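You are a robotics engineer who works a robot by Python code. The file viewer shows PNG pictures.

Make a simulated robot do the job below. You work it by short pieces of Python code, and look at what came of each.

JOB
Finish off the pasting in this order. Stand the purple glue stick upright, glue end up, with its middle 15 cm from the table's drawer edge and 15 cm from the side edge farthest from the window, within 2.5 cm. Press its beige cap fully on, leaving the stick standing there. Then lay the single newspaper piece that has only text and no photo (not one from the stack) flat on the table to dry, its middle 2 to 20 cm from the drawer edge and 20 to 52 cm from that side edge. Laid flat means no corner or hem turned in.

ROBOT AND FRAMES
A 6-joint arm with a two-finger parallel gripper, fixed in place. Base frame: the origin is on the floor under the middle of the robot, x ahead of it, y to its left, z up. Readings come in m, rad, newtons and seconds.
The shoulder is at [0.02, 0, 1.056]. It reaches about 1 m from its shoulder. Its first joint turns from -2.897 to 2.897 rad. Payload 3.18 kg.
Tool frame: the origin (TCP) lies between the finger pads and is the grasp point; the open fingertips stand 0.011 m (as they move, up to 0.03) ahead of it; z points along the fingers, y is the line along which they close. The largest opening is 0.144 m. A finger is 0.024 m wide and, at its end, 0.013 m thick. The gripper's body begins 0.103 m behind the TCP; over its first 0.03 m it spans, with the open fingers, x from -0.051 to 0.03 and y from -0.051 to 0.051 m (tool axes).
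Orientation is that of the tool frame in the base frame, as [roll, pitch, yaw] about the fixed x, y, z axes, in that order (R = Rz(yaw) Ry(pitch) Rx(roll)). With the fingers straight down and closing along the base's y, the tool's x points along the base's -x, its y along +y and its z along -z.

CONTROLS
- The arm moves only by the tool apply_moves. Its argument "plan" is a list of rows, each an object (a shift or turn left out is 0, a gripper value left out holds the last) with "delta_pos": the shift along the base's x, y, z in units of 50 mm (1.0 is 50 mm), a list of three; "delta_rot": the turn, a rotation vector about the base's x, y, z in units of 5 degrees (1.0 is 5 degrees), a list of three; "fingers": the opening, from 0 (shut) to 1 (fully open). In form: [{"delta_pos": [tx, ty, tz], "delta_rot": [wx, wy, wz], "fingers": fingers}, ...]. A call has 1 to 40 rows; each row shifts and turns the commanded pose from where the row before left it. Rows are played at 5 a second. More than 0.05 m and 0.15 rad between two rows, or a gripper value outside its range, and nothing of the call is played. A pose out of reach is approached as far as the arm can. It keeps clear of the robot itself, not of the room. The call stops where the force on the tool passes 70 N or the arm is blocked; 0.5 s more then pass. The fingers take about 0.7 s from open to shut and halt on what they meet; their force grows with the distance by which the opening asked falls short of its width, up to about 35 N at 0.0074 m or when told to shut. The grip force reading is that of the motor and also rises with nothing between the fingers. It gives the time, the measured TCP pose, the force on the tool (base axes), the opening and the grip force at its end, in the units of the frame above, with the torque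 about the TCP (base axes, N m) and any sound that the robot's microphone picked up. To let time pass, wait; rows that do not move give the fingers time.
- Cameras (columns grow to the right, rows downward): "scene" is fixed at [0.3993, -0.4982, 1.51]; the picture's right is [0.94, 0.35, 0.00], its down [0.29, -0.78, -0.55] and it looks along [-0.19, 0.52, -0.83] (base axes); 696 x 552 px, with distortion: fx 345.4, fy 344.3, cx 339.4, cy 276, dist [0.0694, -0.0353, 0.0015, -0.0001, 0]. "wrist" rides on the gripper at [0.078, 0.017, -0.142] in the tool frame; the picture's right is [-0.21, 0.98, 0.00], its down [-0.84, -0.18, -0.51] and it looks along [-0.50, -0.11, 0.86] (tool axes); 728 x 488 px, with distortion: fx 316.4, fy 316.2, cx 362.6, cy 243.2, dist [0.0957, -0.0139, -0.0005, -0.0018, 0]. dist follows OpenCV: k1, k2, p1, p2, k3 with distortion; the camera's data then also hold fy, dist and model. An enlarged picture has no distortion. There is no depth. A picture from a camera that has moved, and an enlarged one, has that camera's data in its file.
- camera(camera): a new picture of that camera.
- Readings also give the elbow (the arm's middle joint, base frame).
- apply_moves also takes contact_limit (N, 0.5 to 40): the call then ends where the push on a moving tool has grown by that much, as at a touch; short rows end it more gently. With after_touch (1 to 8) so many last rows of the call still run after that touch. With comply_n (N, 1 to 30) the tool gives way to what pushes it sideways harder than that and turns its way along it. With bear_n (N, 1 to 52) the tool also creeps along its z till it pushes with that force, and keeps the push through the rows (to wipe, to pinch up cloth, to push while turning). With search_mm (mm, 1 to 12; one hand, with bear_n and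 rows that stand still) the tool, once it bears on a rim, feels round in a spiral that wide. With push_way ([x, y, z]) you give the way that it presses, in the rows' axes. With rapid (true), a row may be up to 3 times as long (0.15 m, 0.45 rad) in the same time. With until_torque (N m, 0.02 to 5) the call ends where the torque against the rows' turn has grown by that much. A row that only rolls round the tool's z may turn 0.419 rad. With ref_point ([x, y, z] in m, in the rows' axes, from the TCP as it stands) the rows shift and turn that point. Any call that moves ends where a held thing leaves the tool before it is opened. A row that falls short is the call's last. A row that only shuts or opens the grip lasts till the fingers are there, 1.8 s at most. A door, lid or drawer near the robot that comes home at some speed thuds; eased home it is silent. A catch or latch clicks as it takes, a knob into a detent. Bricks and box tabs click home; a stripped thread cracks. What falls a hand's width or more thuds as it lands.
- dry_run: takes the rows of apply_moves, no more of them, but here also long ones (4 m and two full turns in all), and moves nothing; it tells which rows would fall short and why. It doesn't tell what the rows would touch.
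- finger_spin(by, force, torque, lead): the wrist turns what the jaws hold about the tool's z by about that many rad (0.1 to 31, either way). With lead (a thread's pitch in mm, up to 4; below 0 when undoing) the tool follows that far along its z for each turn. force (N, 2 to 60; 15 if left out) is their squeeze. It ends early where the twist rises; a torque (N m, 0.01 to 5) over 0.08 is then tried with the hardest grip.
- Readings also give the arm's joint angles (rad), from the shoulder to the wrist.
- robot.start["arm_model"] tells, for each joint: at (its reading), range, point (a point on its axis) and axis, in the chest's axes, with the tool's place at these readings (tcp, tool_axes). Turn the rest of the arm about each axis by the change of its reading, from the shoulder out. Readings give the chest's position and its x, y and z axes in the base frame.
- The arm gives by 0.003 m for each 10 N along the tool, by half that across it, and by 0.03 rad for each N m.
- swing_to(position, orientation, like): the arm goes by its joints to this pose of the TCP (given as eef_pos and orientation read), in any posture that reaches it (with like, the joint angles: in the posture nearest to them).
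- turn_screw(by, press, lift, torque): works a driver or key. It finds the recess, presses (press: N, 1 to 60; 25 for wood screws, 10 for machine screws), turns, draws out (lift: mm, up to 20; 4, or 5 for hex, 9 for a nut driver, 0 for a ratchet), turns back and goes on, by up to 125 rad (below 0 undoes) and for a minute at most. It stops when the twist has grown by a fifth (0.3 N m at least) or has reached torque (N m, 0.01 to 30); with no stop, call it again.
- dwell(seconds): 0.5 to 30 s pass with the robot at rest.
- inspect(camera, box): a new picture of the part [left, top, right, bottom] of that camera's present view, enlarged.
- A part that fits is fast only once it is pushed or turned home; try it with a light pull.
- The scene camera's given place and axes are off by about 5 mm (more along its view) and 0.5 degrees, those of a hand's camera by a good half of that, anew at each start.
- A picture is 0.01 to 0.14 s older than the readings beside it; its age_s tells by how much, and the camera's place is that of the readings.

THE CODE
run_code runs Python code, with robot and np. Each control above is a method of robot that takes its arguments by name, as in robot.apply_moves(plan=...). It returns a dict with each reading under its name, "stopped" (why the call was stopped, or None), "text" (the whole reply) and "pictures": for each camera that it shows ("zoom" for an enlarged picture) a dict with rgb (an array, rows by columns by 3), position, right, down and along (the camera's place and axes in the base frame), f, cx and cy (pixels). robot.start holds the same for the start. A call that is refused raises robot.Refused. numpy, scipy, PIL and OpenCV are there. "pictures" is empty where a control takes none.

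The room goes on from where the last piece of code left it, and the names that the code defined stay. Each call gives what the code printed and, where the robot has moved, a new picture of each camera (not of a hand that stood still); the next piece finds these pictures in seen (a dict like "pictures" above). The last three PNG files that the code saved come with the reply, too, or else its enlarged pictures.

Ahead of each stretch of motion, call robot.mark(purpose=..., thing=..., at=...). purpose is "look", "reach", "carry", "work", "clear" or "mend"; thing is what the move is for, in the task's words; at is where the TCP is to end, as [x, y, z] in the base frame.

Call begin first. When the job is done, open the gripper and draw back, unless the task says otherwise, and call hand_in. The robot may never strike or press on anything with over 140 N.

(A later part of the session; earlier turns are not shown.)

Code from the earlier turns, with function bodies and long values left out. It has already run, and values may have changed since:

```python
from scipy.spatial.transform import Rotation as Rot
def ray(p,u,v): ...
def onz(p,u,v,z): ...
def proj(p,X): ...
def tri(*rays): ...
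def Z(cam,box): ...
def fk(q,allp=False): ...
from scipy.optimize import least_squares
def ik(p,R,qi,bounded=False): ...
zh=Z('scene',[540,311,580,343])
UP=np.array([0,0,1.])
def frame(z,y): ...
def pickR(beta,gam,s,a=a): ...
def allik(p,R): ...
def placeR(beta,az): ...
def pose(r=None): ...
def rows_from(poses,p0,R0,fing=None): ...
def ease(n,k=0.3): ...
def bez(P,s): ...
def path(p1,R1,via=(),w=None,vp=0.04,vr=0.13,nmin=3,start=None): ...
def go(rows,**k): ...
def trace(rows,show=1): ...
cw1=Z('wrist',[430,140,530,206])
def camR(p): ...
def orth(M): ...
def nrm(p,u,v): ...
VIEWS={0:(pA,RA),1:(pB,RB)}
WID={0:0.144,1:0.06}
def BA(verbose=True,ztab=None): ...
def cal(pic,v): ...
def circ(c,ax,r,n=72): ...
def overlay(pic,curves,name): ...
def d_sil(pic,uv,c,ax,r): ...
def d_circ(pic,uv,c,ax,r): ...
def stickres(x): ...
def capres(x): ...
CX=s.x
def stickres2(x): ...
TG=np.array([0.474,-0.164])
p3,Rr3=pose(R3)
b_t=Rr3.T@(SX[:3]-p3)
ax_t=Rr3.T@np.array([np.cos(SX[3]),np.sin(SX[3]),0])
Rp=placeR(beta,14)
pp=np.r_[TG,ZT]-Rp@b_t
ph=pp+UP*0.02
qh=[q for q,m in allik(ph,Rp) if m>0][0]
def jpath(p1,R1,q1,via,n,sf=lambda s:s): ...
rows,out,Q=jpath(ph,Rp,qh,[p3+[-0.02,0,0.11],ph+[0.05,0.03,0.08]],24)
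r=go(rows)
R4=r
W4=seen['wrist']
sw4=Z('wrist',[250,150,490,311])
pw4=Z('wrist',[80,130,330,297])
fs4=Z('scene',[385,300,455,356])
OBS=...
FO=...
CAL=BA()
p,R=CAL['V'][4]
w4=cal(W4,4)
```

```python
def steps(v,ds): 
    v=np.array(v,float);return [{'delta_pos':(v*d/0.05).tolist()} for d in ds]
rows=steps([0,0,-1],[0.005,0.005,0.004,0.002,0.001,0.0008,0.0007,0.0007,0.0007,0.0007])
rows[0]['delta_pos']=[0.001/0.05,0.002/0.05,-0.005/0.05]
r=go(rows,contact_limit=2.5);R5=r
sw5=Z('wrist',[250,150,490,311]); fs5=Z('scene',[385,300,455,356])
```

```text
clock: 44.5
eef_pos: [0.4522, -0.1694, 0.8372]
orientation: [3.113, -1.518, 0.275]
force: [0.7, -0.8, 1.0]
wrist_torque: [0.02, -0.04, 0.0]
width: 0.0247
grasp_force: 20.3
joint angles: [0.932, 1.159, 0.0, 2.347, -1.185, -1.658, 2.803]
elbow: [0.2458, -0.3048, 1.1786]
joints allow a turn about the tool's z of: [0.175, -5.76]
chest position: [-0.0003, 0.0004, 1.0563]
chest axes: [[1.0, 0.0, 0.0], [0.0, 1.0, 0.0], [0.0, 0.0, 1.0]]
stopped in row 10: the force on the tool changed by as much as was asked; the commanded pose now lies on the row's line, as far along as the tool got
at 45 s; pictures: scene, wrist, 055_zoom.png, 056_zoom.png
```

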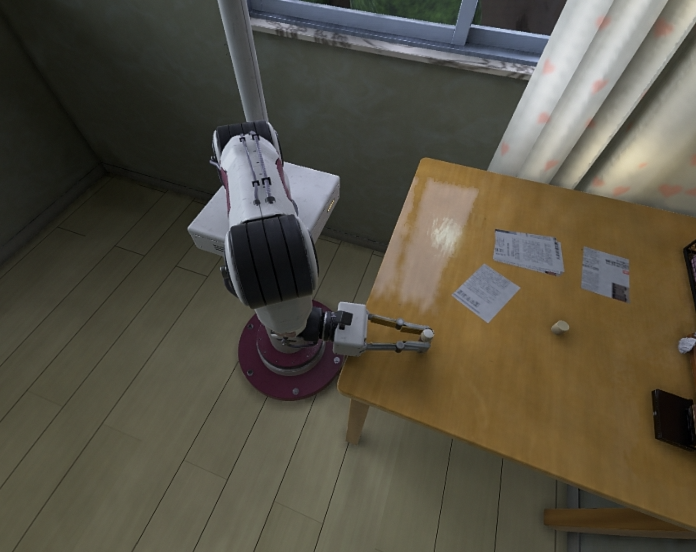

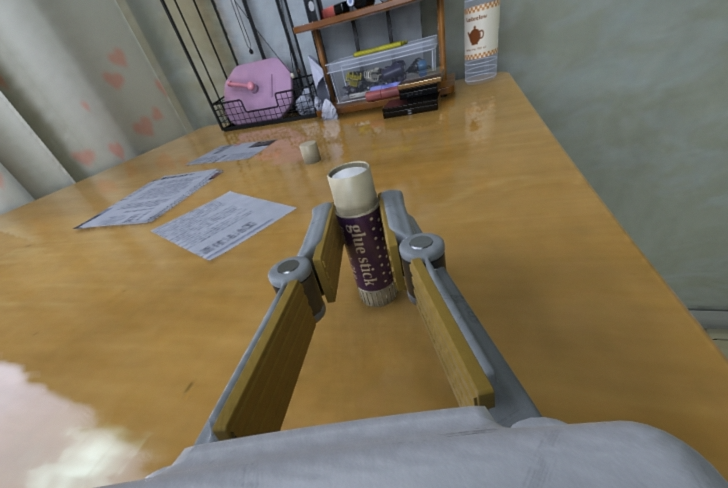

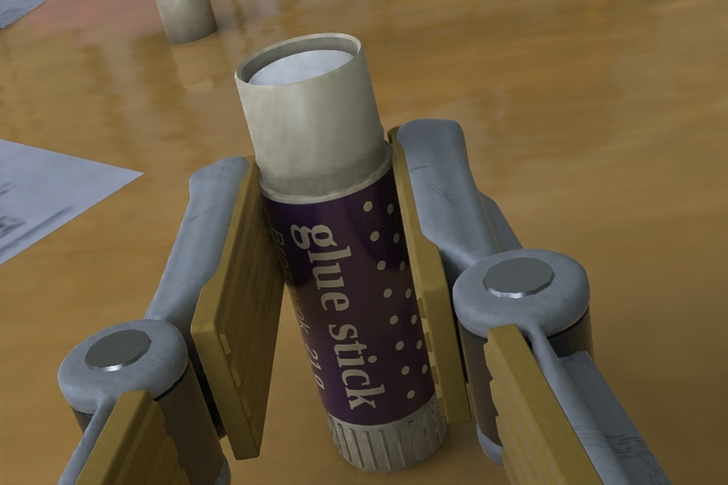

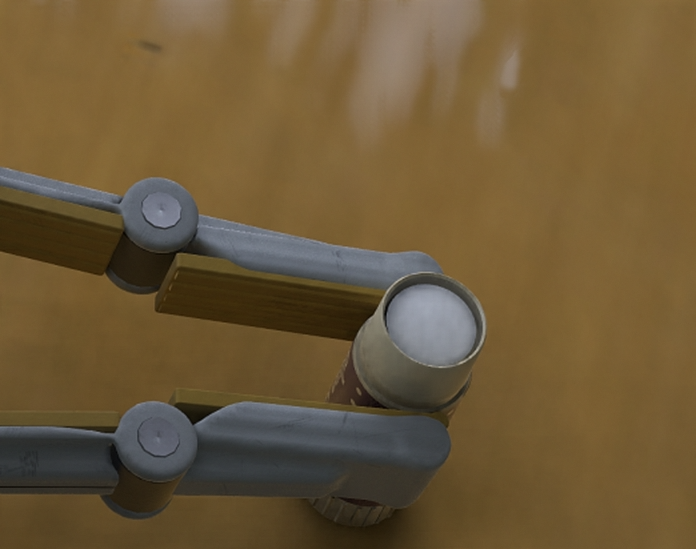

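```python
ZT=0.780
p5,Rr5=pose(R5);print(p5+Rr5@b_t,Rr5@ax_t)
cw=cal(cw1,1);ch=cal(zh,'s');c4=cal(pw4,4)
def capres2(x):
    c=x[:3];rb,rt,H=x[3:]
    r=[d_sil(c4,q,c,UP,rb) for q in [(627,87),(640,127),(673,73),(686,116)]]
    return np.r_[capres(x),np.array(r)*500]
s=least_squares(capres2,CX,x_scale=0.001);print(s.x,s.fun.round(2));CX=s.x
def leanR(lam,az):
    n=np.array([np.cos(np.radians(az)),np.sin(np.radians(az)),0]); l=np.radians(lam)
    z=np.sin(l)*n-np.cos(l)*UP; x=-np.cos(l)*n-np.sin(l)*UP
    return np.c_[x,np.cross(z,x),z]
off=np.array([0.004,0,0.0293])
for lam in (18,20,22,25):
    for az in (0,-15):
        R=leanR(lam,az);p=np.r_[CX[:2],ZT+0.008]-R@off
        print(lam,az,[(q.round(2),round(m,2)) for q,m in allik(p,R)][:1],[round(allik(p+d,R)[0][1],2) for d in (-R[:,2]*0.05,UP*0.03)])
    for az in (-20,-35,-50):
        R=leanR(lam,az);p=np.r_[TG,ZT+0.086+0.008]-R@off
        print('  place',az,[(q.round(2),round(m,2)) for q,m in allik(p,R)][:1])
```

```text
[ 0.4756 -0.1636  0.78  ] [0.0011 0.0024 1.    ]
[ 0.7526 -0.0098  0.7791  0.0124  0.0119  0.0267] [ 0.28  0.12  0.2   0.35  0.03  0.02  0.38  0.27  0.32  0.02  0.16  0.07  0.15  0.21  0.12  0.04  0.18  0.25  0.03  0.49  0.48 -0.63 -0.54]
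18 0 [(array([ 0.02,  1.  ,  0.  ,  1.21,  0.01,  0.62, -0.02]), np.float64(0.34))] [np.float64(0.3), np.float64(0.28)]
18 -15 [(array([-0.02,  1.  ,  0.  ,  1.19, -0.14,  0.65,  0.38]), np.float64(0.31))] [np.float64(0.27), np.float64(0.26)]
  place -20 [(array([ 0.35,  0.36,  0.  ,  2.18, -0.  ,  0.29,  0.01]), np.float64(0.38))]
  place -35 [(array([ 0.29,  0.36,  0.  ,  2.17, -0.31,  0.32,  0.6 ]), np.float64(0.39))]
  place -50 [(array([ 0.24,  0.38,  0.  ,  2.14, -0.48,  0.41,  1.05]), np.float64(0.43))]
20 0 [(array([ 0.02,  0.98,  0.  ,  1.26,  0.01,  0.55, -0.02]), np.float64(0.41))] [np.float64(0.37), np.float64(0.35)]
20 -15 [(array([-0.02,  0.98,  0.  ,  1.24, -0.18,  0.58,  0.42]), np.float64(0.37))] [np.float64(0.34), np.float64(0.33)]
  place -20 [(array([ 0.35,  0.35,  0.  ,  2.22, -0.  ,  0.23,  0.01]), np.float64(0.35))]
  place -35 [(array([ 0.28,  0.35,  0.  ,  2.2 , -0.42,  0.28,  0.71]), np.float64(0.36))]
  place -50 [(array([ 0.22,  0.37,  0.  ,  2.17, -0.59,  0.38,  1.18]), np.float64(0.4))]
22 0 [(array([ 0.02,  0.96,  0.  ,  1.31,  0.01,  0.49, -0.03]), np.float64(0.47))] [np.float64(0.44), np.float64(0.42)]
22 -15 [(array([-0.03,  0.97,  0.  ,  1.29, -0.22,  0.52,  0.46]), np.float64(0.44))] [np.float64(0.41), np.float64(0.39)]
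  place -20 [(array([ 0.35,  0.34,  0.  ,  2.25, -0.01,  0.17,  0.01]), np.float64(0.32))]
  place -35 [(array([ 0.27,  0.34,  0.  ,  2.24, -0.57,  0.23,  0.87]), np.float64(0.33))]
  place -50 [(array([ 0.21,  0.37,  0.  ,  2.19, -0.72,  0.36,  1.32]), np.float64(0.37))]
25 0 [(array([ 0.02,  0.94,  0.  ,  1.39,  0.02,  0.38, -0.03]), np.float64(0.58))] [np.float64(0.55), np.float64(0.53)]
25 -15 [(array([-0.04,  0.95,  0.  ,  1.36, -0.3 ,  0.43,  0.55]), np.float64(0.53))] [np.float64(0.5), np.float64(0.48)]
  place -20 [(array([ 0.35,  0.32,  0.  ,  2.3 , -0.02,  0.08,  0.02]), np.float64(0.27))]
  place -35 [(array([ 0.26,  0.33,  0.  ,  2.28,  2.22, -0.18, -1.91]), np.float64(0.28))]
  place -50 [(array([ 0.19,  0.36,  0.  ,  2.23, -0.95,  0.34,  1.56]), np.float64(0.33))]
at 45 s; pictures: none, as the robot has not moved
```

```python
for lam in (8,10,11,12,14):
    R=leanR(lam,0);p=np.r_[CX[:2],ZT+0.006]-R@np.array([0.002,0,0.0293])
    print(lam,[round(allik(p+d,R)[0][1],2) for d in (0,-R[:,2]*0.05,UP*0.03)])
robot.mark(purpose='clear',thing='purple glue stick',at=(p5+UP*0.07).tolist())
rows=[{'fingers':0.034/0.144},{'fingers':0.06/0.144}]
r=go(rows);R6=r
sw6=Z('wrist',[250,150,490,311]); fs6=Z('scene',[385,300,455,356])
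```

```text
8 [np.float64(-0.03), np.float64(-0.09), np.float64(-0.08)]
10 [np.float64(0.05), np.float64(-0.0), np.float64(0.0)]
11 [np.float64(0.09), np.float64(0.04), np.float64(0.04)]
12 [np.float64(0.13), np.float64(0.08), np.float64(0.08)]
14 [np.float64(0.2), np.float64(0.16), np.float64(0.15)]
clock: 45.9
eef_pos: [0.4522, -0.1693, 0.8371]
orientation: [3.119, -1.518, 0.271]
force: [0.3, -0.4, -0.5]
mean force: [0.09, 0.09, 0.26]
wrist_torque: [0.03, -0.04, -0.03]
width: 0.0597
grasp_force: 0.0
joint angles: [0.932, 1.159, 0.0, 2.347, -1.185, -1.658, 2.803]
elbow: [0.2458, -0.3048, 1.1786]
joints allow a turn about the tool's z of: [0.175, -5.76]
chest position: [-0.0003, 0.0004, 1.0563]
chest axes: [[1.0, 0.0, 0.0], [0.0, 1.0, 0.0], [0.0, 0.0, 1.0]]
at 46 s; pictures: scene, wrist, 059_zoom.png, 060_zoom.png
```

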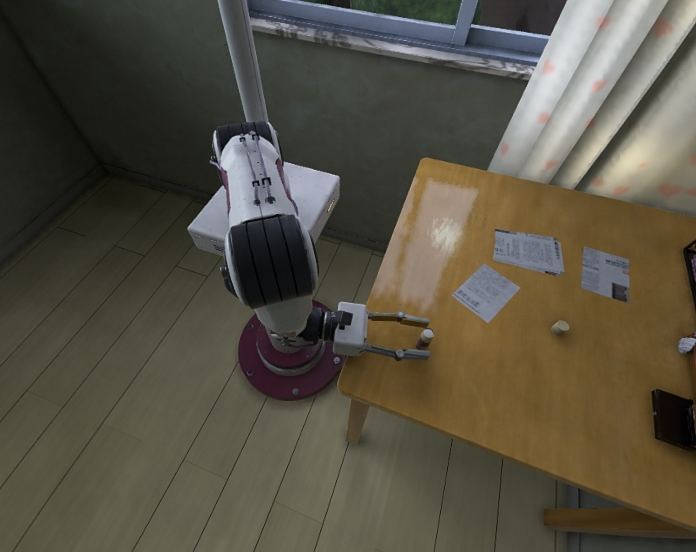

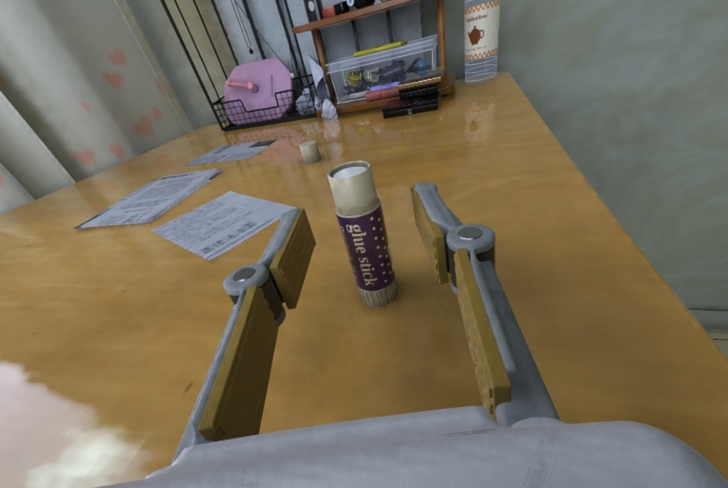

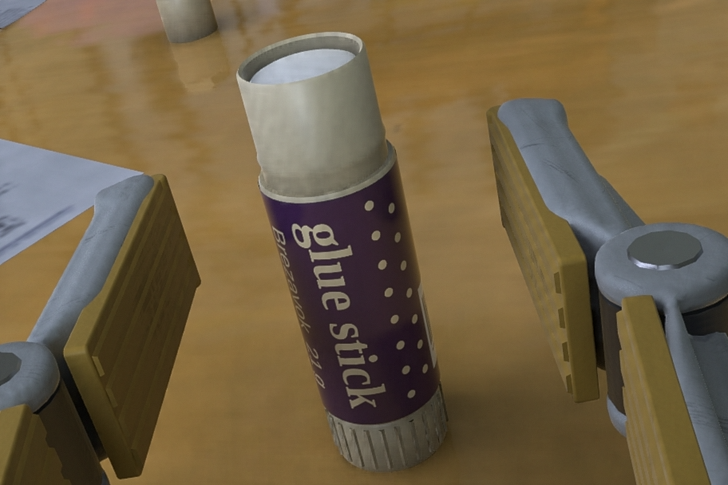

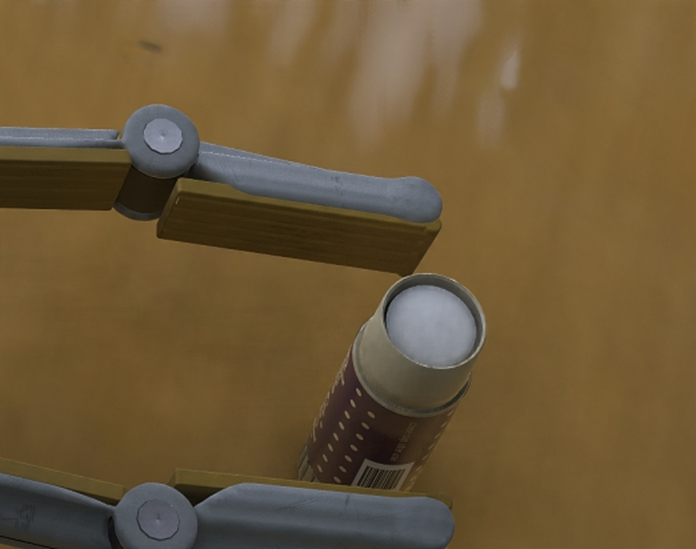

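```python
STK=np.array([0.4756,-0.1636])
LAM=13; off=np.array([0.002,0,0.0293])
Rc=leanR(LAM,-8); pc=np.r_[CX[:2],ZT+0.006]-Rc@off
pcpre=pc-Rc[:,2]*0.045
qc,mc=allik(pcpre,Rc)[0];print(pc,pcpre,qc,mc)
def box(x,y,z,n=5): return np.array([[a_,b_,c_] for a_ in np.linspace(*x,n) for b_ in np.linspace(*y,n) for c_ in np.linspace(*z,2*n)])
def hand(w): return np.r_[box((-.012,.012),(w/2,w/2+.02),(-0.1,0.03)),box((-.012,.012),(-w/2-.02,-w/2),(-0.1,0.03)),box((-.055,.04),(-.055,.055),(-0.3,-0.103)),box((.03,.1),(-.005,.04),(-0.17,-0.125))]
def clr(p,R,w,top=0.866):
    H=p+hand(w)@R.T; dr=np.maximum(np.linalg.norm(H[:,:2]-STK,axis=1)-0.0125,0);dz=np.maximum(H[:,2]-top,0);return np.hypot(dr,dz).min(),H[:,2].min()
p6,_=pose()
sf=lambda s: np.clip((s*s/(0.4) if s<0.2 else s-0.1)/0.9,0,1)
rows,out,Q=jpath(pcpre,Rc,qc,[p6+[-0.02,0,0.16],p6+[0.06,0.05,0.13],pcpre+[-0.04,0,0.07]],30,sf)
for r_,(p,R),q in zip(rows,out,Q):
    print(p.round(3),q.round(2),round(np.linalg.norm(r_['delta_pos'])*.05,3),round(np.linalg.norm(r_['delta_rot'])*.0873,3),np.round(clr(p,R,0.06),3))
```

```text
[ 0.748  -0.0091  0.815 ] [ 0.738  -0.0077  0.8588] [-0.001   0.968   0.      1.1092 -0.0423  0.84    0.1653] 0.11997634343297792
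[ 0.452 -0.169  0.839] [ 0.93  1.15  0.    2.35 -1.18 -1.66  2.81] 0.002 0.001 [0.018 0.79 ]
[ 0.451 -0.169  0.845] [ 0.93  1.13  0.    2.36 -1.18 -1.66  2.81] 0.006 0.005 [0.017 0.795]
[ 0.45  -0.169  0.855] [ 0.93  1.11  0.    2.38 -1.18 -1.65  2.8 ] 0.01 0.013 [0.017 0.804]
[ 0.45  -0.168  0.867] [ 0.93  1.06  0.    2.41 -1.18 -1.64  2.79] 0.013 0.029 [0.016 0.816]
[ 0.45  -0.167  0.882] [ 0.93  1.    0.    2.44 -1.16 -1.61  2.76] 0.015 0.057 [0.017 0.83 ]
[ 0.451 -0.165  0.897] [ 0.92  0.92  0.    2.48 -1.14 -1.56  2.71] 0.016 0.099 [0.022 0.845]
[ 0.455 -0.162  0.913] [ 0.89  0.82  0.    2.52 -1.1  -1.48  2.62] 0.016 0.158 [0.028 0.861]
[ 0.46  -0.157  0.925] [ 0.85  0.71  0.    2.54 -1.06 -1.38  2.51] 0.015 0.202 [0.033 0.878]
[ 0.468 -0.151  0.935] [ 0.79  0.61  0.    2.55 -1.   -1.26  2.38] 0.014 0.217 [0.036 0.885]
[ 0.477 -0.145  0.943] [ 0.73  0.52  0.    2.55 -0.95 -1.14  2.26] 0.014 0.208 [0.035 0.887]
[ 0.489 -0.137  0.948] [ 0.66  0.46  0.    2.54 -0.89 -1.02  2.13] 0.015 0.197 [0.036 0.889]
[ 0.502 -0.129  0.951] [ 0.58  0.41  0.    2.51 -0.84 -0.9   2.01] 0.016 0.186 [0.04  0.891]
[ 0.516 -0.12   0.952] [ 0.5   0.38  0.    2.48 -0.79 -0.78  1.88] 0.017 0.176 [0.047 0.893]
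[ 0.532 -0.11   0.952] [ 0.42  0.36  0.    2.43 -0.73 -0.67  1.76] 0.019 0.167 [0.057 0.893]
[ 0.549 -0.1    0.95 ] [ 0.35  0.36  0.    2.37 -0.68 -0.55  1.63] 0.02 0.158 [0.068 0.891]
[ 0.567 -0.09   0.947] [ 0.28  0.37  0.    2.31 -0.62 -0.43  1.51] 0.021 0.149 [0.082 0.889]
[ 0.585 -0.079  0.943] [ 0.22  0.4   0.    2.23 -0.57 -0.31  1.38] 0.022 0.142 [0.097 0.887]
[ 0.604 -0.068  0.938] [ 0.16  0.43  0.    2.15 -0.51 -0.19  1.26] 0.022 0.134 [0.111 0.885]
[ 0.623 -0.058  0.931] [ 0.11  0.47  0.    2.05 -0.46 -0.07  1.13] 0.023 0.127 [0.127 0.882]
[ 0.642 -0.048  0.924] [ 0.07  0.52  0.    1.95 -0.41  0.05  1.01] 0.023 0.12 [0.144 0.878]
[ 0.661 -0.038  0.916] [ 0.04  0.57  0.    1.84 -0.35  0.16  0.88] 0.022 0.113 [0.159 0.874]
[ 0.678 -0.029  0.908] [ 0.01  0.63  0.    1.72 -0.3   0.28  0.76] 0.021 0.107 [0.172 0.868]
[ 0.695 -0.022  0.899] [-0.    0.7   0.    1.6  -0.24  0.4   0.63] 0.02 0.103 [0.186 0.862]
[ 0.709 -0.016  0.889] [-0.01  0.77  0.    1.48 -0.19  0.52  0.51] 0.019 0.098 [0.199 0.854]
[ 0.72  -0.012  0.88 ] [-0.01  0.83  0.    1.37 -0.14  0.62  0.4 ] 0.014 0.082 [0.209 0.847]
[ 0.727 -0.009  0.873] [-0.01  0.88  0.    1.27 -0.11  0.7   0.32] 0.011 0.067 [0.216 0.84 ]
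[ 0.733 -0.008  0.867] [-0.01  0.92  0.    1.2  -0.08  0.76  0.25] 0.008 0.053 [0.221 0.835]
[ 0.736 -0.008  0.862] [-0.    0.94  0.    1.15 -0.06  0.8   0.2 ] 0.005 0.038 [0.224 0.83 ]
[ 0.737 -0.008  0.86 ] [-0.    0.96  0.    1.12 -0.05  0.83  0.17] 0.003 0.023 [0.225 0.828]
[ 0.738 -0.008  0.859] [-0.    0.97  0.    1.11 -0.04  0.84  0.17] 0.001 0.008 [0.225 0.827]
at 46 s; pictures: none, as the robot has not moved
```

```python
def retime(dense,p0,R0,vp=0.035,vr=0.14,k=0.15):
    P=[(p0,R0)]+dense
    m=np.r_[0,np.cumsum([np.hypot(np.linalg.norm(b[0]-a_[0])/vp,np.linalg.norm(Rot.from_matrix(b[1]@a_[1].T).as_rotvec())/vr) for a_,b in zip(P,P[1:])])]
    n=int(np.ceil(m[-1]/(1-k)));out=[]
    for s in ease(n,k):
        t=np.interp(s*m[-1],m,np.arange(len(P)));i=min(int(t),len(P)-2);f=t-i
        out.append((P[i][0]*(1-f)+P[i+1][0]*f,Rot.from_rotvec(f*Rot.from_matrix(P[i+1][1]@P[i][1].T).as_rotvec()).as_matrix()@P[i][1]))
    return out
_,dense,Q=jpath(pcpre,Rc,qc,[p6+[0.0,0,0.16],p6+[0.07,0.04,0.13],pcpre+[-0.04,0,0.07]],90,sf)
print(np.max(Q,axis=0))
out=retime(dense,*pose(),vp=0.04,vr=0.15)
n=len(out);fing=np.interp(np.arange(n),[0,n*0.5,n*0.8],[0.06,0.06,0.048])/0.144
rows=rows_from(out,*pose(),fing)
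print(n,max(np.linalg.norm(r_['delta_rot'])*.0873 for r_ in rows),[round(clr(p,R,0.06)[0],3) for p,R in out[:10]])
d=robot.dry_run(plan=rows);print(d['text'])
if d['text'].startswith('every row'):
    robot.mark(purpose='reach',thing='beige cap',at=pc.tolist())
    r=go(rows);R7=r
```

```text
[ 0.9305  1.1563  0.      2.5236 -0.0423  0.84    2.8064]
29 0.1451453471792144 [np.float64(0.018), np.float64(0.018), np.float64(0.018), np.float64(0.018), np.float64(0.024), np.float64(0.03), np.float64(0.033), np.float64(0.034), np.float64(0.034), np.float64(0.035)]
every row is in reach
clock: 52.1
eef_pos: [0.7367, -0.0077, 0.8586]
orientation: [-3.14, 0.228, 3.003]
force: [0.3, 0.3, 0.0]
wrist_torque: [-0.03, -0.01, 0.0]
width: 0.0477
grasp_force: 0.1
joint angles: [0.0, 0.967, 0.0, 1.114, -0.044, 0.838, 0.162]
elbow: [0.3646, -0.0012, 1.2499]
joints allow a turn about the tool's z of: [2.793, -3.142]
chest position: [-0.0003, 0.0004, 1.0563]
chest axes: [[1.0, 0.0, 0.0], [0.0, 1.0, 0.0], [0.0, 0.0, 1.0]]
at 52 s; pictures: scene, wrist
```

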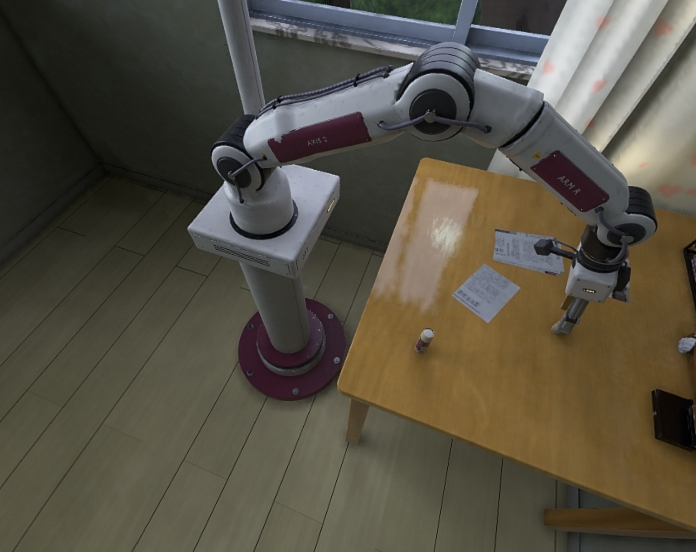

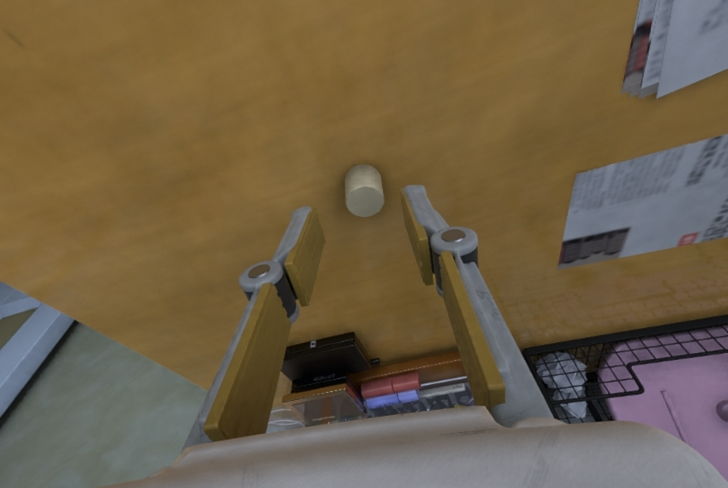

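```python
cw7=Z('wrist',[305,150,425,230]); fs7=Z('scene',[390,313,460,369])
c7=cal(cw7,pose(R7))
overlay(c7,[circ(np.r_[CX[:2],ZT],UP,CX[3]),circ(np.r_[CX[:2],ZT]+UP*CX[5],UP,CX[4])],'a.png')
def stickcv(xy): return [circ(np.r_[xy,ZT],UP,0.0124),circ(np.r_[xy,ZT+0.0653],UP,0.0124),circ(np.r_[xy,ZT+0.0859],UP,0.0111)]
overlay(cal(fs7,'s'),stickcv(STK),'b.png')
overlay(cal(sw6,pose(R6)),stickcv(STK),'c.png')
p,R=pose(R7); print(R.T@(cw7['position']-p),R.T@cw7['along'],R.T@cw7['right'])
```

```text
[ 0.0768  0.0146 -0.1426] [-0.4968 -0.105   0.8614] [-0.2056  0.9786  0.0008]
at 52 s; pictures: a.png, b.png, c.png
```

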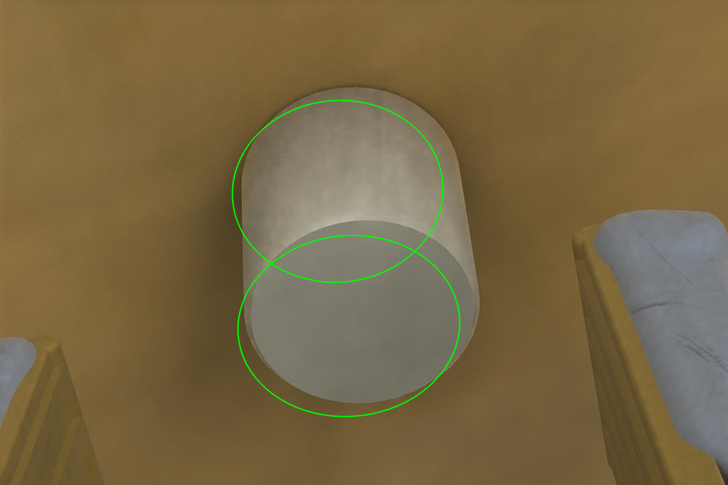

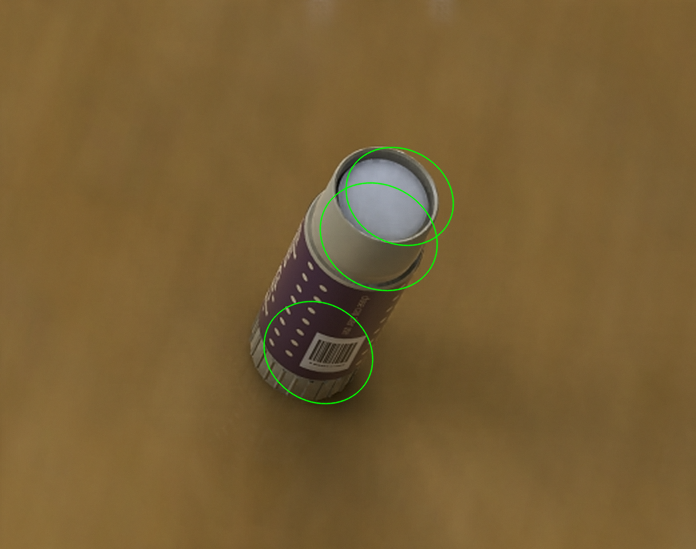

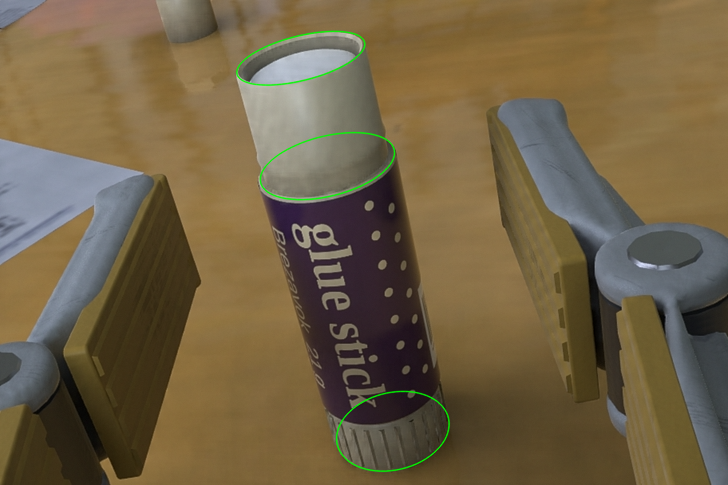

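```python
def f(x):
    c=np.r_[x[:2],ZT];r=[d_circ(c7,q,c+UP*x[2],UP,0.0119) for q in [(251,320),(290,243),(370,220),(445,244),(473,305),(440,374),(357,402),(280,376)]]
    r+=[d_circ(c7,q,c,UP,0.0125) for q in [(242,175),(280,111),(352,87),(425,113),(457,163)]]
    return np.array(r)*1000
s=least_squares(f,[0.751,-0.008,0.0265],x_scale=0.001);print(s.x,s.fun.round(2));CP=s.x
pc=np.r_[CP[:2],ZT+0.006]-Rc@off
robot.mark(purpose='reach',thing='beige cap',at=pc.tolist())
r=go(path(pc,Rc,w=0.037,nmin=6));R8=r
cw8=Z('wrist',[290,165,440,265]); fs8=Z('scene',[530,298,594,349])
```

```text
[ 0.7517 -0.0079  0.0261] [0.04 0.06 0.06 0.25 0.02 0.07 0.05 0.06 0.13 0.02 0.04 0.12 0.17]
clock: 53.7
eef_pos: [0.7482, -0.0063, 0.8141]
orientation: [-3.14, 0.225, 3.005]
force: [-0.1, -0.4, 0.8]
wrist_torque: [-0.02, -0.01, 0.01]
width: 0.0372
grasp_force: 0.0
joint angles: [-0.002, 1.058, 0.0, 1.059, -0.045, 0.801, 0.166]
elbow: [0.3813, 0.0014, 1.2185]
joints allow a turn about the tool's z of: [2.793, -3.142]
chest position: [-0.0003, 0.0004, 1.0563]
chest axes: [[1.0, 0.0, 0.0], [0.0, 1.0, 0.0], [0.0, 0.0, 1.0]]
at 54 s; pictures: scene, wrist, 068_zoom.png, 069_zoom.png
```

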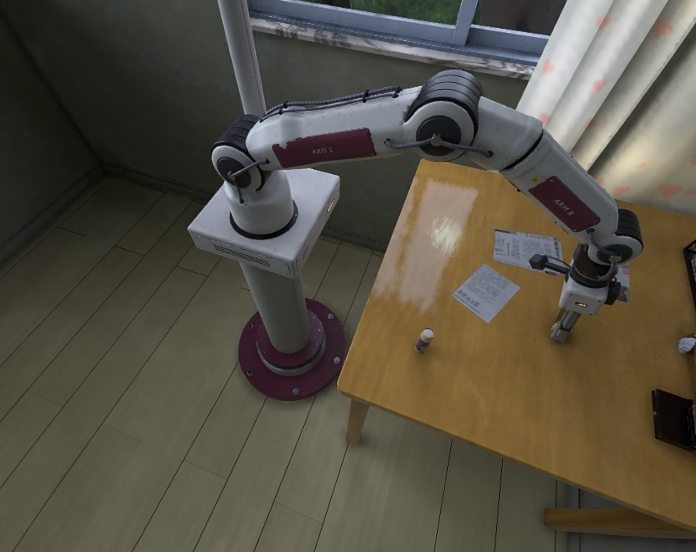

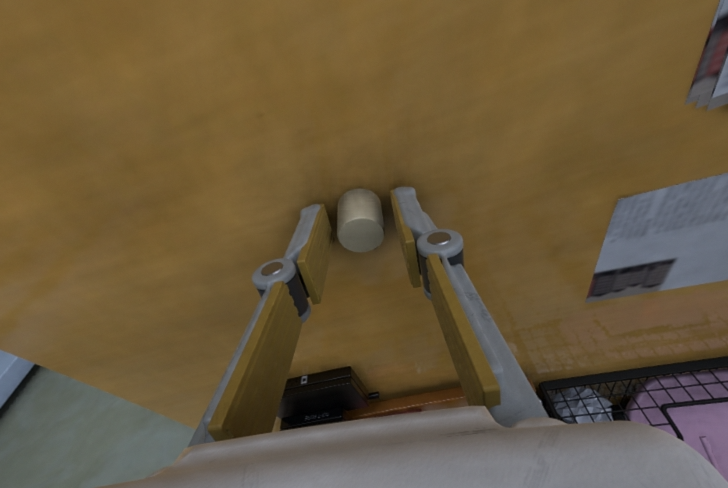

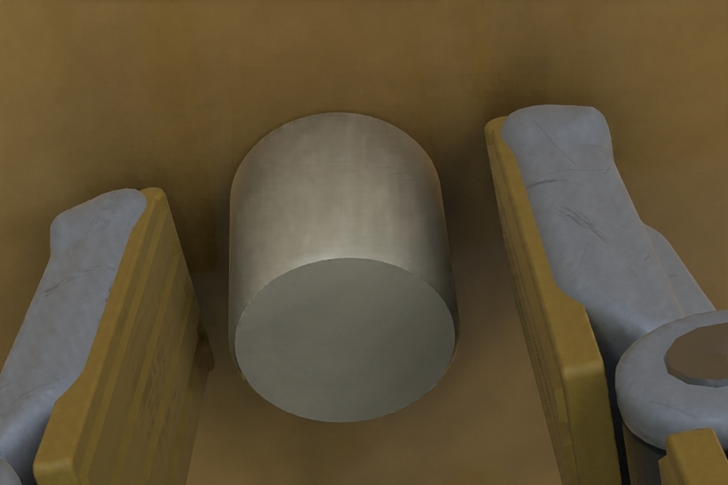

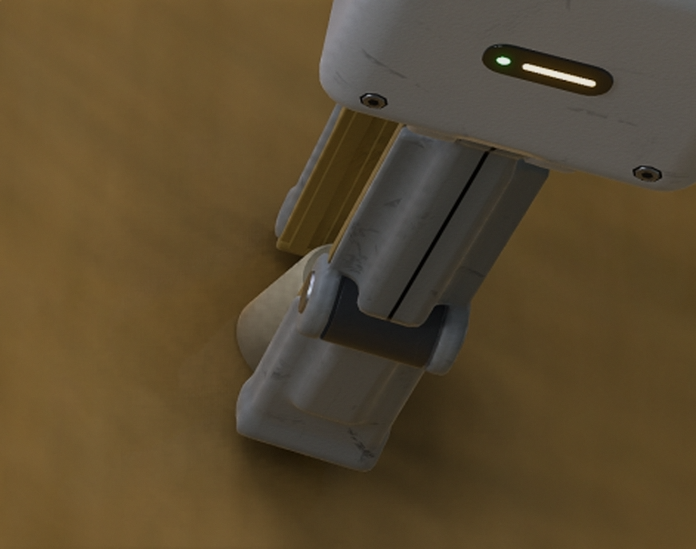

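```python
r=go([{'fingers':0.029/0.144},{'fingers':0.015/0.144},{}]);R9=r
cw9=Z('wrist',[290,165,440,265]); fs9=Z('scene',[530,298,594,349])
```

```text
clock: 55.0
eef_pos: [0.7482, -0.0065, 0.814]
orientation: [3.135, 0.222, 3.003]
force: [0.1, 0.9, 0.9]
mean force: [-0.12, 0.32, 0.19]
wrist_torque: [-0.02, 0.0, 0.03]
width: 0.0256
grasp_force: 32.8
joint angles: [0.002, 1.059, 0.0, 1.056, -0.033, 0.806, 0.155]
elbow: [0.3801, 0.0012, 1.2188]
joints allow a turn about the tool's z of: [2.793, -3.142]
chest position: [-0.0003, 0.0004, 1.0563]
chest axes: [[1.0, 0.0, 0.0], [0.0, 1.0, 0.0], [0.0, 0.0, 1.0]]
at 55 s; pictures: scene, wrist, 072_zoom.png, 073_zoom.png
```

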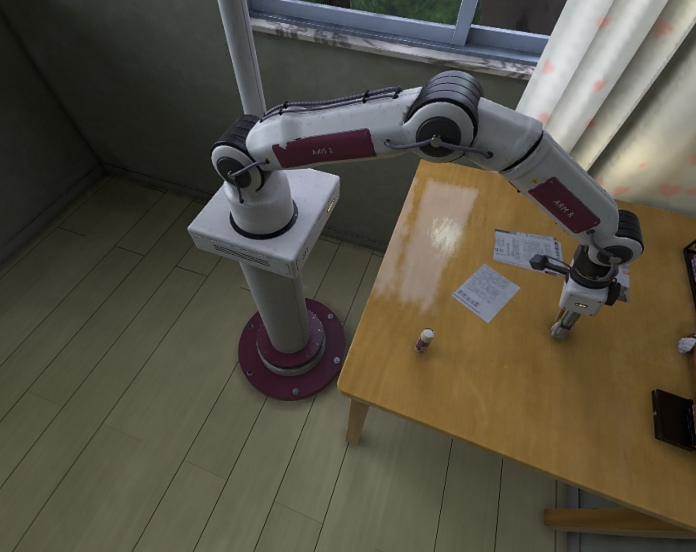

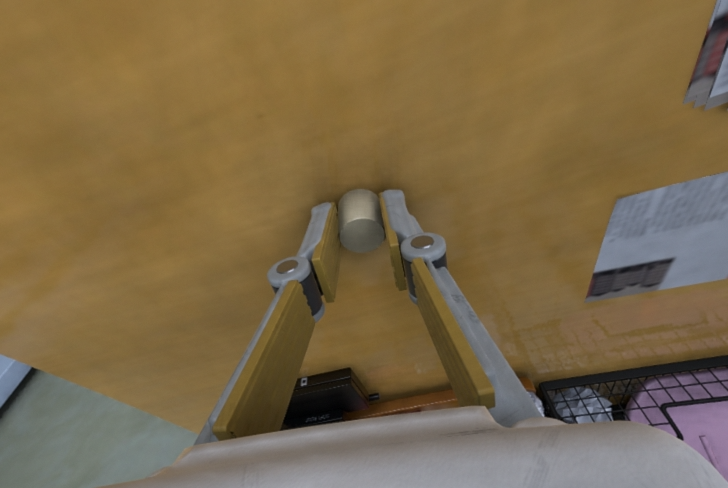

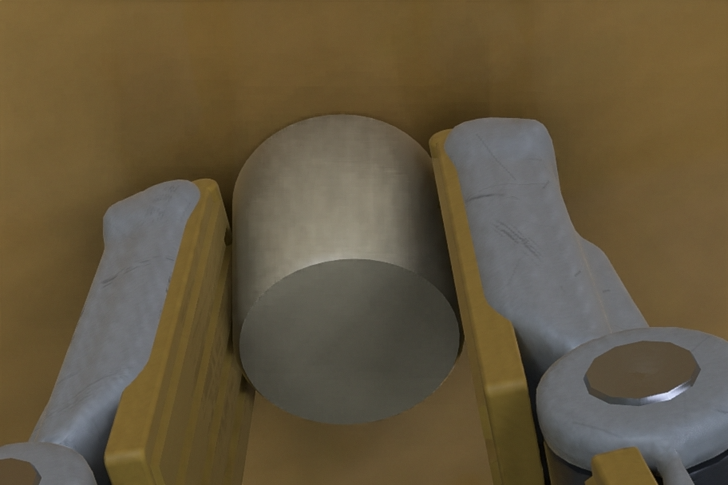

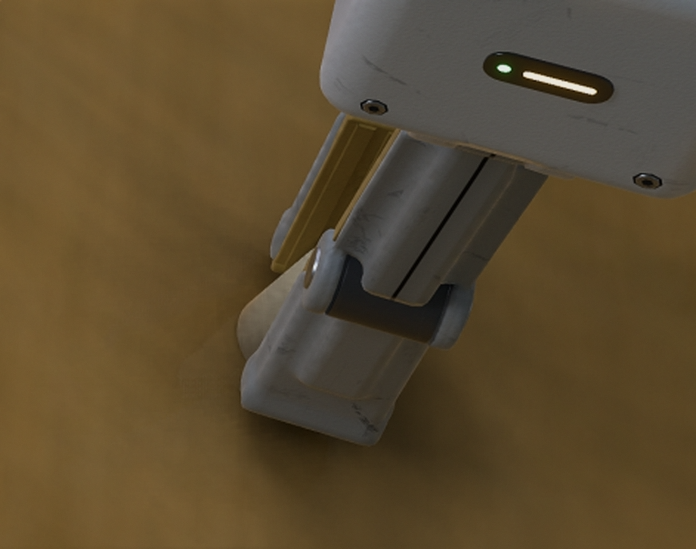

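```python
p9,Rr9=pose(R9);c9=cal(cw9,(p9,Rr9))
def f(x):
    c=np.r_[x[:2],ZT];r=[d_circ(c9,q,c+UP*x[2],UP,x[3]) for q in [(239,348),(275,284),(355,258),(430,284),(460,335),(425,396),(345,424),(268,399)]]
    r+=[d_circ(c9,q,c,UP,x[4]) for q in [(233,198),(270,136),(340,114),(405,135)]]
    return np.array(r)*1000
s=least_squares(f,[0.751,-0.008,0.0265,0.0119,0.0125],x_scale=0.001);print(s.x,s.fun.round(2))
cap_t=Rr9.T@(np.r_[s.x[:2],ZT]-p9); capax_t=Rr9.T@UP; print(cap_t,capax_t)
lam=np.degrees(np.arcsin(-capax_t[0]));print(lam)
Rk=leanR(lam,-65); pk=np.r_[0.4745,-0.1636,ZT+0.0859]-Rk@cap_t
phov=pk+UP*0.012
rows=path(phov,Rk,via=[p9+[-0.02,0,0.10],phov+[0.02,0.01,0.05]],vp=0.035)
trace(rows,2)
d=robot.dry_run(plan=rows);print(d['text'])
if d['text'].startswith('every row'):
    robot.mark(purpose='carry',thing='beige cap',at=pk.tolist())
    r=go(rows+[{}]);R10=r
```

```text
[ 0.7525 -0.0069  0.0258  0.0118  0.0125] [0.05 0.1  0.07 0.09 0.19 0.14 0.05 0.06 0.02 0.08 0.09 0.15]
[ 0.0033 -0.      0.0341] [-0.2202  0.0064 -0.9754]
12.719663051904275
0 [ 0.748 -0.007  0.816] [-0.    1.06  0.    1.06 -0.04  0.81  0.17] 0.0 0.15
2 [ 0.742 -0.008  0.831] [-0.    1.02  0.    1.08 -0.05  0.82  0.23] 0.0 0.14
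4 [ 0.723 -0.017  0.859] [ 0.    0.93  0.    1.18 -0.08  0.81  0.35] 0.0 0.15
6 [ 0.68  -0.04   0.891] [ 0.03  0.79  0.    1.37 -0.12  0.78  0.5 ] 0.0 0.18
8 [ 0.625 -0.071  0.915] [ 0.07  0.64  0.    1.58 -0.16  0.73  0.64] 0.0 0.23
10 [ 0.568 -0.104  0.929] [ 0.13  0.52  0.    1.76 -0.2   0.69  0.76] 0.0 0.27
12 [ 0.518 -0.134  0.932] [ 0.19  0.43  0.    1.9  -0.24  0.65  0.89] 0.0 0.31
14 [ 0.486 -0.152  0.925] [ 0.23  0.4   0.    1.99 -0.28  0.61  1.01] 0.0 0.35
16 [ 0.475 -0.159  0.916] [ 0.24  0.41  0.    2.01 -0.3   0.6   1.11] 0.0 0.36
18 [ 0.473 -0.16   0.912] [ 0.24  0.41  0.    2.02 -0.31  0.59  1.14] 0.0 0.37
every row is in reach
clock: 59.3
eef_pos: [0.4732, -0.1593, 0.9117]
orientation: [-3.138, 0.227, 2.004]
force: [-1.1, -0.3, 0.7]
wrist_torque: [0.01, 0.01, 0.03]
width: 0.0256
grasp_force: 32.0
joint angles: [0.243, 0.412, 0.0, 2.018, -0.321, 0.595, 1.152]
elbow: [0.2071, -0.0455, 1.3994]
joints allow a turn about the tool's z of: [1.745, -4.189]
chest position: [-0.0003, 0.0004, 1.0563]
chest axes: [[1.0, 0.0, 0.0], [0.0, 1.0, 0.0], [0.0, 0.0, 1.0]]
at 59 s; pictures: scene, wrist
```

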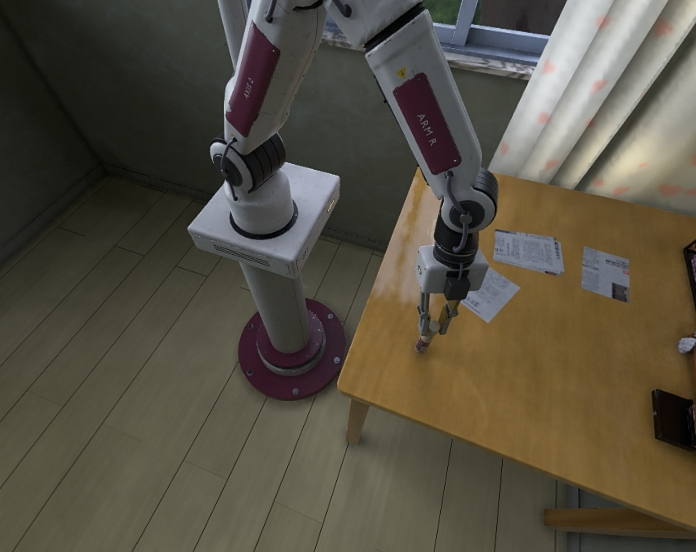

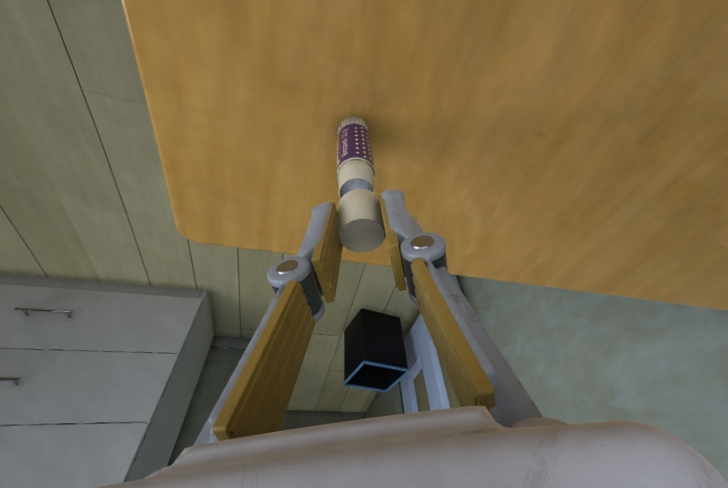

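```python
W10=seen['wrist']
cw10=Z('wrist',[285,155,435,255]); cw10b=Z('wrist',[280,108,430,208]); fs10=Z('scene',[396,310,456,358])
```

```text
at 59 s; pictures: 078_zoom.png, 079_zoom.png, 080_zoom.png
```

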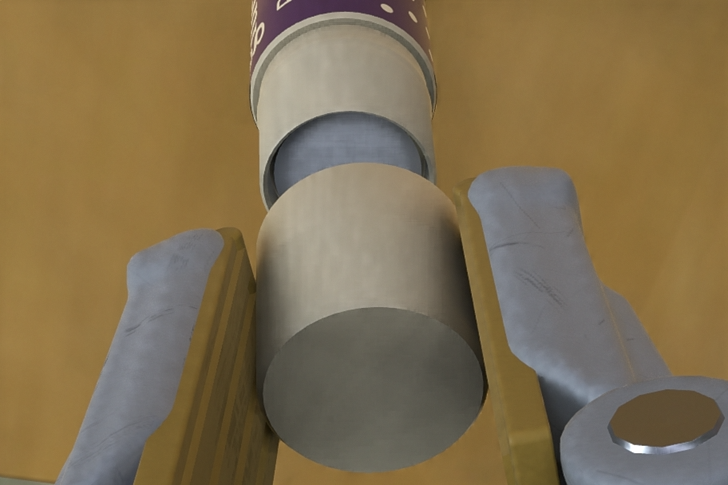

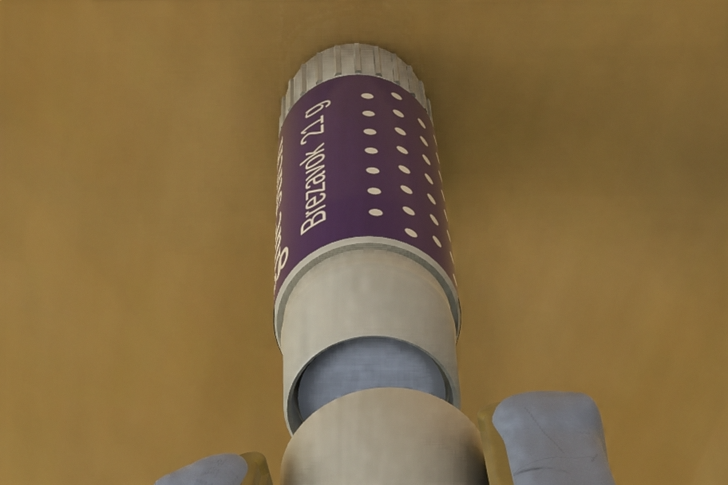

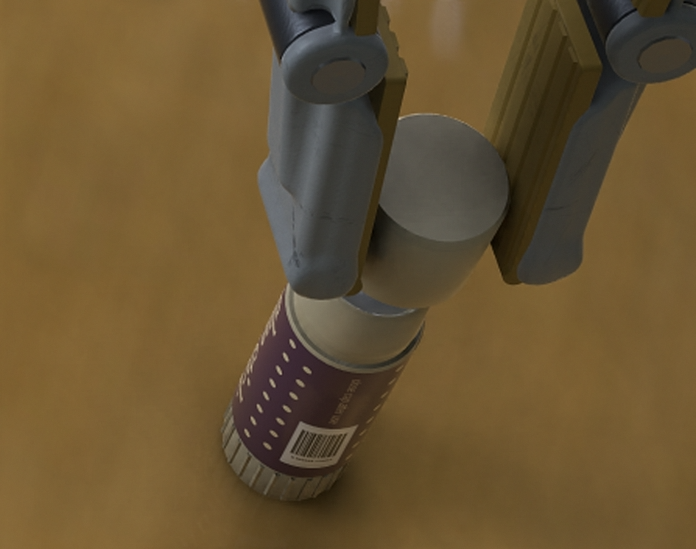

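```python
from scipy.ndimage import map_coordinates,gaussian_filter
def fitcirc(pic,pts,z,r=None):
    P=np.array([onz(pic,*q,z)[:2] for q in pts])
    if r is None:
        s=least_squares(lambda x:(np.linalg.norm(P-x[:2],axis=1)-x[2])*1e3,[*STK,0.012],x_scale=1e-3)
    else: s=least_squares(lambda x:(np.linalg.norm(P-x[:2],axis=1)-r)*1e3,STK,x_scale=1e-3)
    return s.x,np.abs(s.fun).max().round(2)
p10,Rr10=pose(R10);cb=p10+Rr10@cap_t;print('cap bottom by arm',cb,'axis',Rr10@capax_t)
w=cal(cw10,(p10,Rr10));wb=cal(cw10b,(p10,Rr10));sc=cal(fs10,'s');s7=cal(fs7,'s')
H=0.026;zn=ZT+0.0859
A=fitcirc(w,[(260,180),(283,137),(350,110),(410,130),(436,172),(267,207)],zn);print('W neck',A)
print('W shoulder',fitcirc(wb,[(274,318),(300,262),(365,236),(430,255),(461,310)],ZT+0.0653))
print('W base',fitcirc(wb,[(282,100),(310,58),(355,43),(400,57),(428,100)],ZT))
B=fitcirc(w,[(257,247),(294,185),(364,162),(429,183)],cb[2],0.0125);print('W cap bottom',B)
C=fitcirc(w,[(263,396),(299,332),(379,307),(454,332),(484,383),(449,444),(369,472),(292,447)],cb[2]+H);print('W cap top',C)
D=fitcirc(s7,[(329,183),(345,156),(378,146),(420,163),(438,203),(425,233),(392,243),(348,224)],zn);print('S neck',D)
E=fitcirc(sc,[(432,113),(480,132),(509,185),(497,222),(450,241),(405,228),(380,200)],cb[2]+H);print('S cap top',E)
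overlay(w,[circ(np.r_[A[0][:2],zn],UP,A[0][2]),circ(np.r_[B[0],cb[2]],UP,0.0125),circ(np.r_[C[0][:2],cb[2]+H],UP,C[0][2])],'a.png')
overlay(sc,[circ(np.r_[D[0][:2],zn],UP,D[0][2]),circ(np.r_[E[0][:2],cb[2]+H],UP,E[0][2]),circ(np.r_[E[0][:2],cb[2]],UP,0.0125)],'b.png')
overlay(s7,stickcv(D[0][:2]),'c.png')
```

```text
cap bottom by arm [ 0.4749 -0.1634  0.8777] axis [0.0069 0.0087 0.9999]
W neck (array([ 0.4736, -0.1622,  0.0109]), np.float64(0.22))
W shoulder (array([ 0.4735, -0.1617,  0.0126]), np.float64(0.06))
W base (array([ 0.4736, -0.1623,  0.0124]), np.float64(0.05))
W cap bottom (array([ 0.4749, -0.1633]), np.float64(0.14))
W cap top (array([ 0.4751, -0.1629,  0.0118]), np.float64(0.22))
S neck (array([ 0.4726, -0.1643,  0.0111]), np.float64(0.34))
S cap top (array([ 0.4752, -0.1652,  0.0119]), np.float64(0.24))
at 59 s; pictures: a.png, b.png, c.png
```

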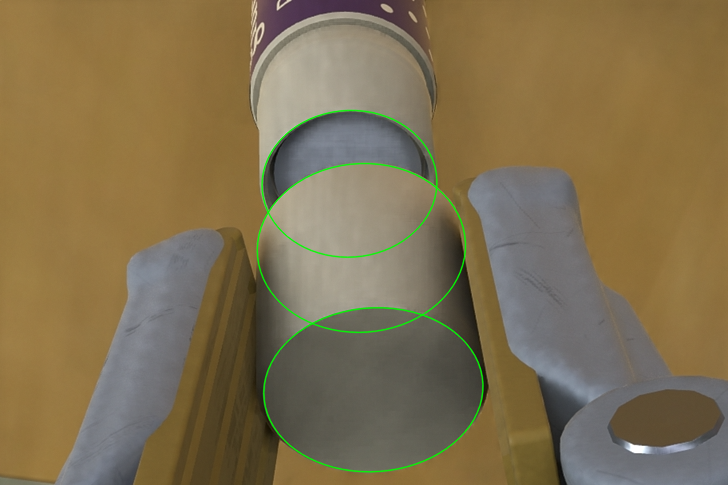

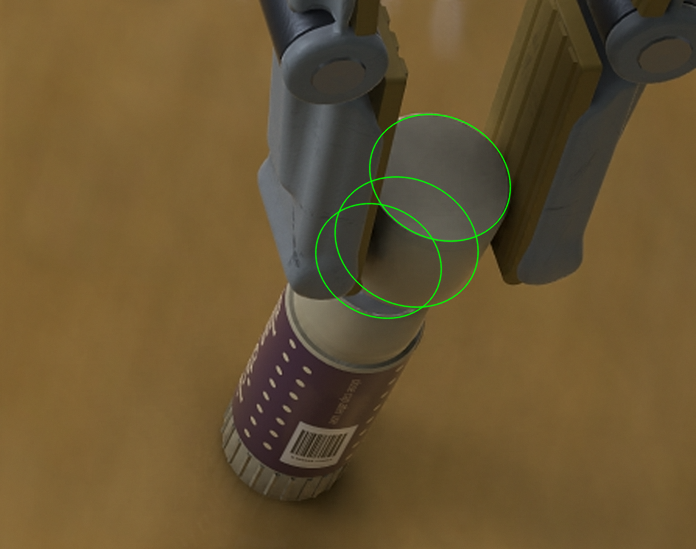

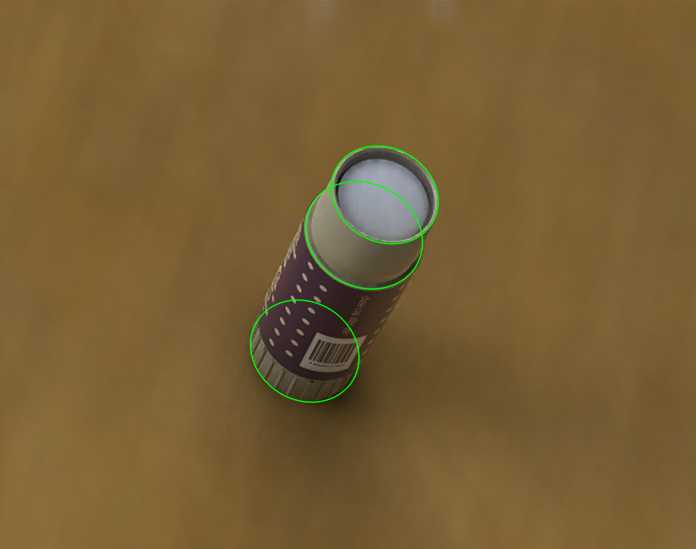

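```python
def nudge(d,rv=(0,0,0),n=3,about=None):
    p,R=pose();d=np.array(d,float);Q=Rot.from_rotvec(rv).as_matrix()
    if about is not None: d=d+R@about-Q@R@about
    S=np.diff(np.r_[0,ease(n)])
    return [{'delta_pos':(d*s/0.05).tolist(),'delta_rot':(np.array(rv)*s/np.radians(5)).tolist()} for s in S]
rv=np.cross(Rr10@capax_t,UP)*0.8
r=go(nudge([-0.0016,0.0011,-0.0095],rv,4,cap_t)+[{},{}]);R11=r
cw11=Z('wrist',[305,158,415,232]); fs11=Z('scene',[396,310,456,358])
```

```text
clock: 60.6
eef_pos: [0.4714, -0.16, 0.905]
orientation: [3.134, 0.227, 2.003]
force: [1.1, 0.1, 0.7]
mean force: [-0.23, -0.02, -0.12]
wrist_torque: [-0.01, -0.01, -0.01]
width: 0.0256
grasp_force: 32.2
joint angles: [0.246, 0.421, 0.0, 2.039, -0.33, 0.559, 1.162]
elbow: [0.2113, -0.0471, 1.4003]
joints allow a turn about the tool's z of: [1.745, -4.189]
chest position: [-0.0003, 0.0004, 1.0563]
chest axes: [[1.0, 0.0, 0.0], [0.0, 1.0, 0.0], [0.0, 0.0, 1.0]]
at 61 s; pictures: scene, wrist, 082_zoom.png, 083_zoom.png
```

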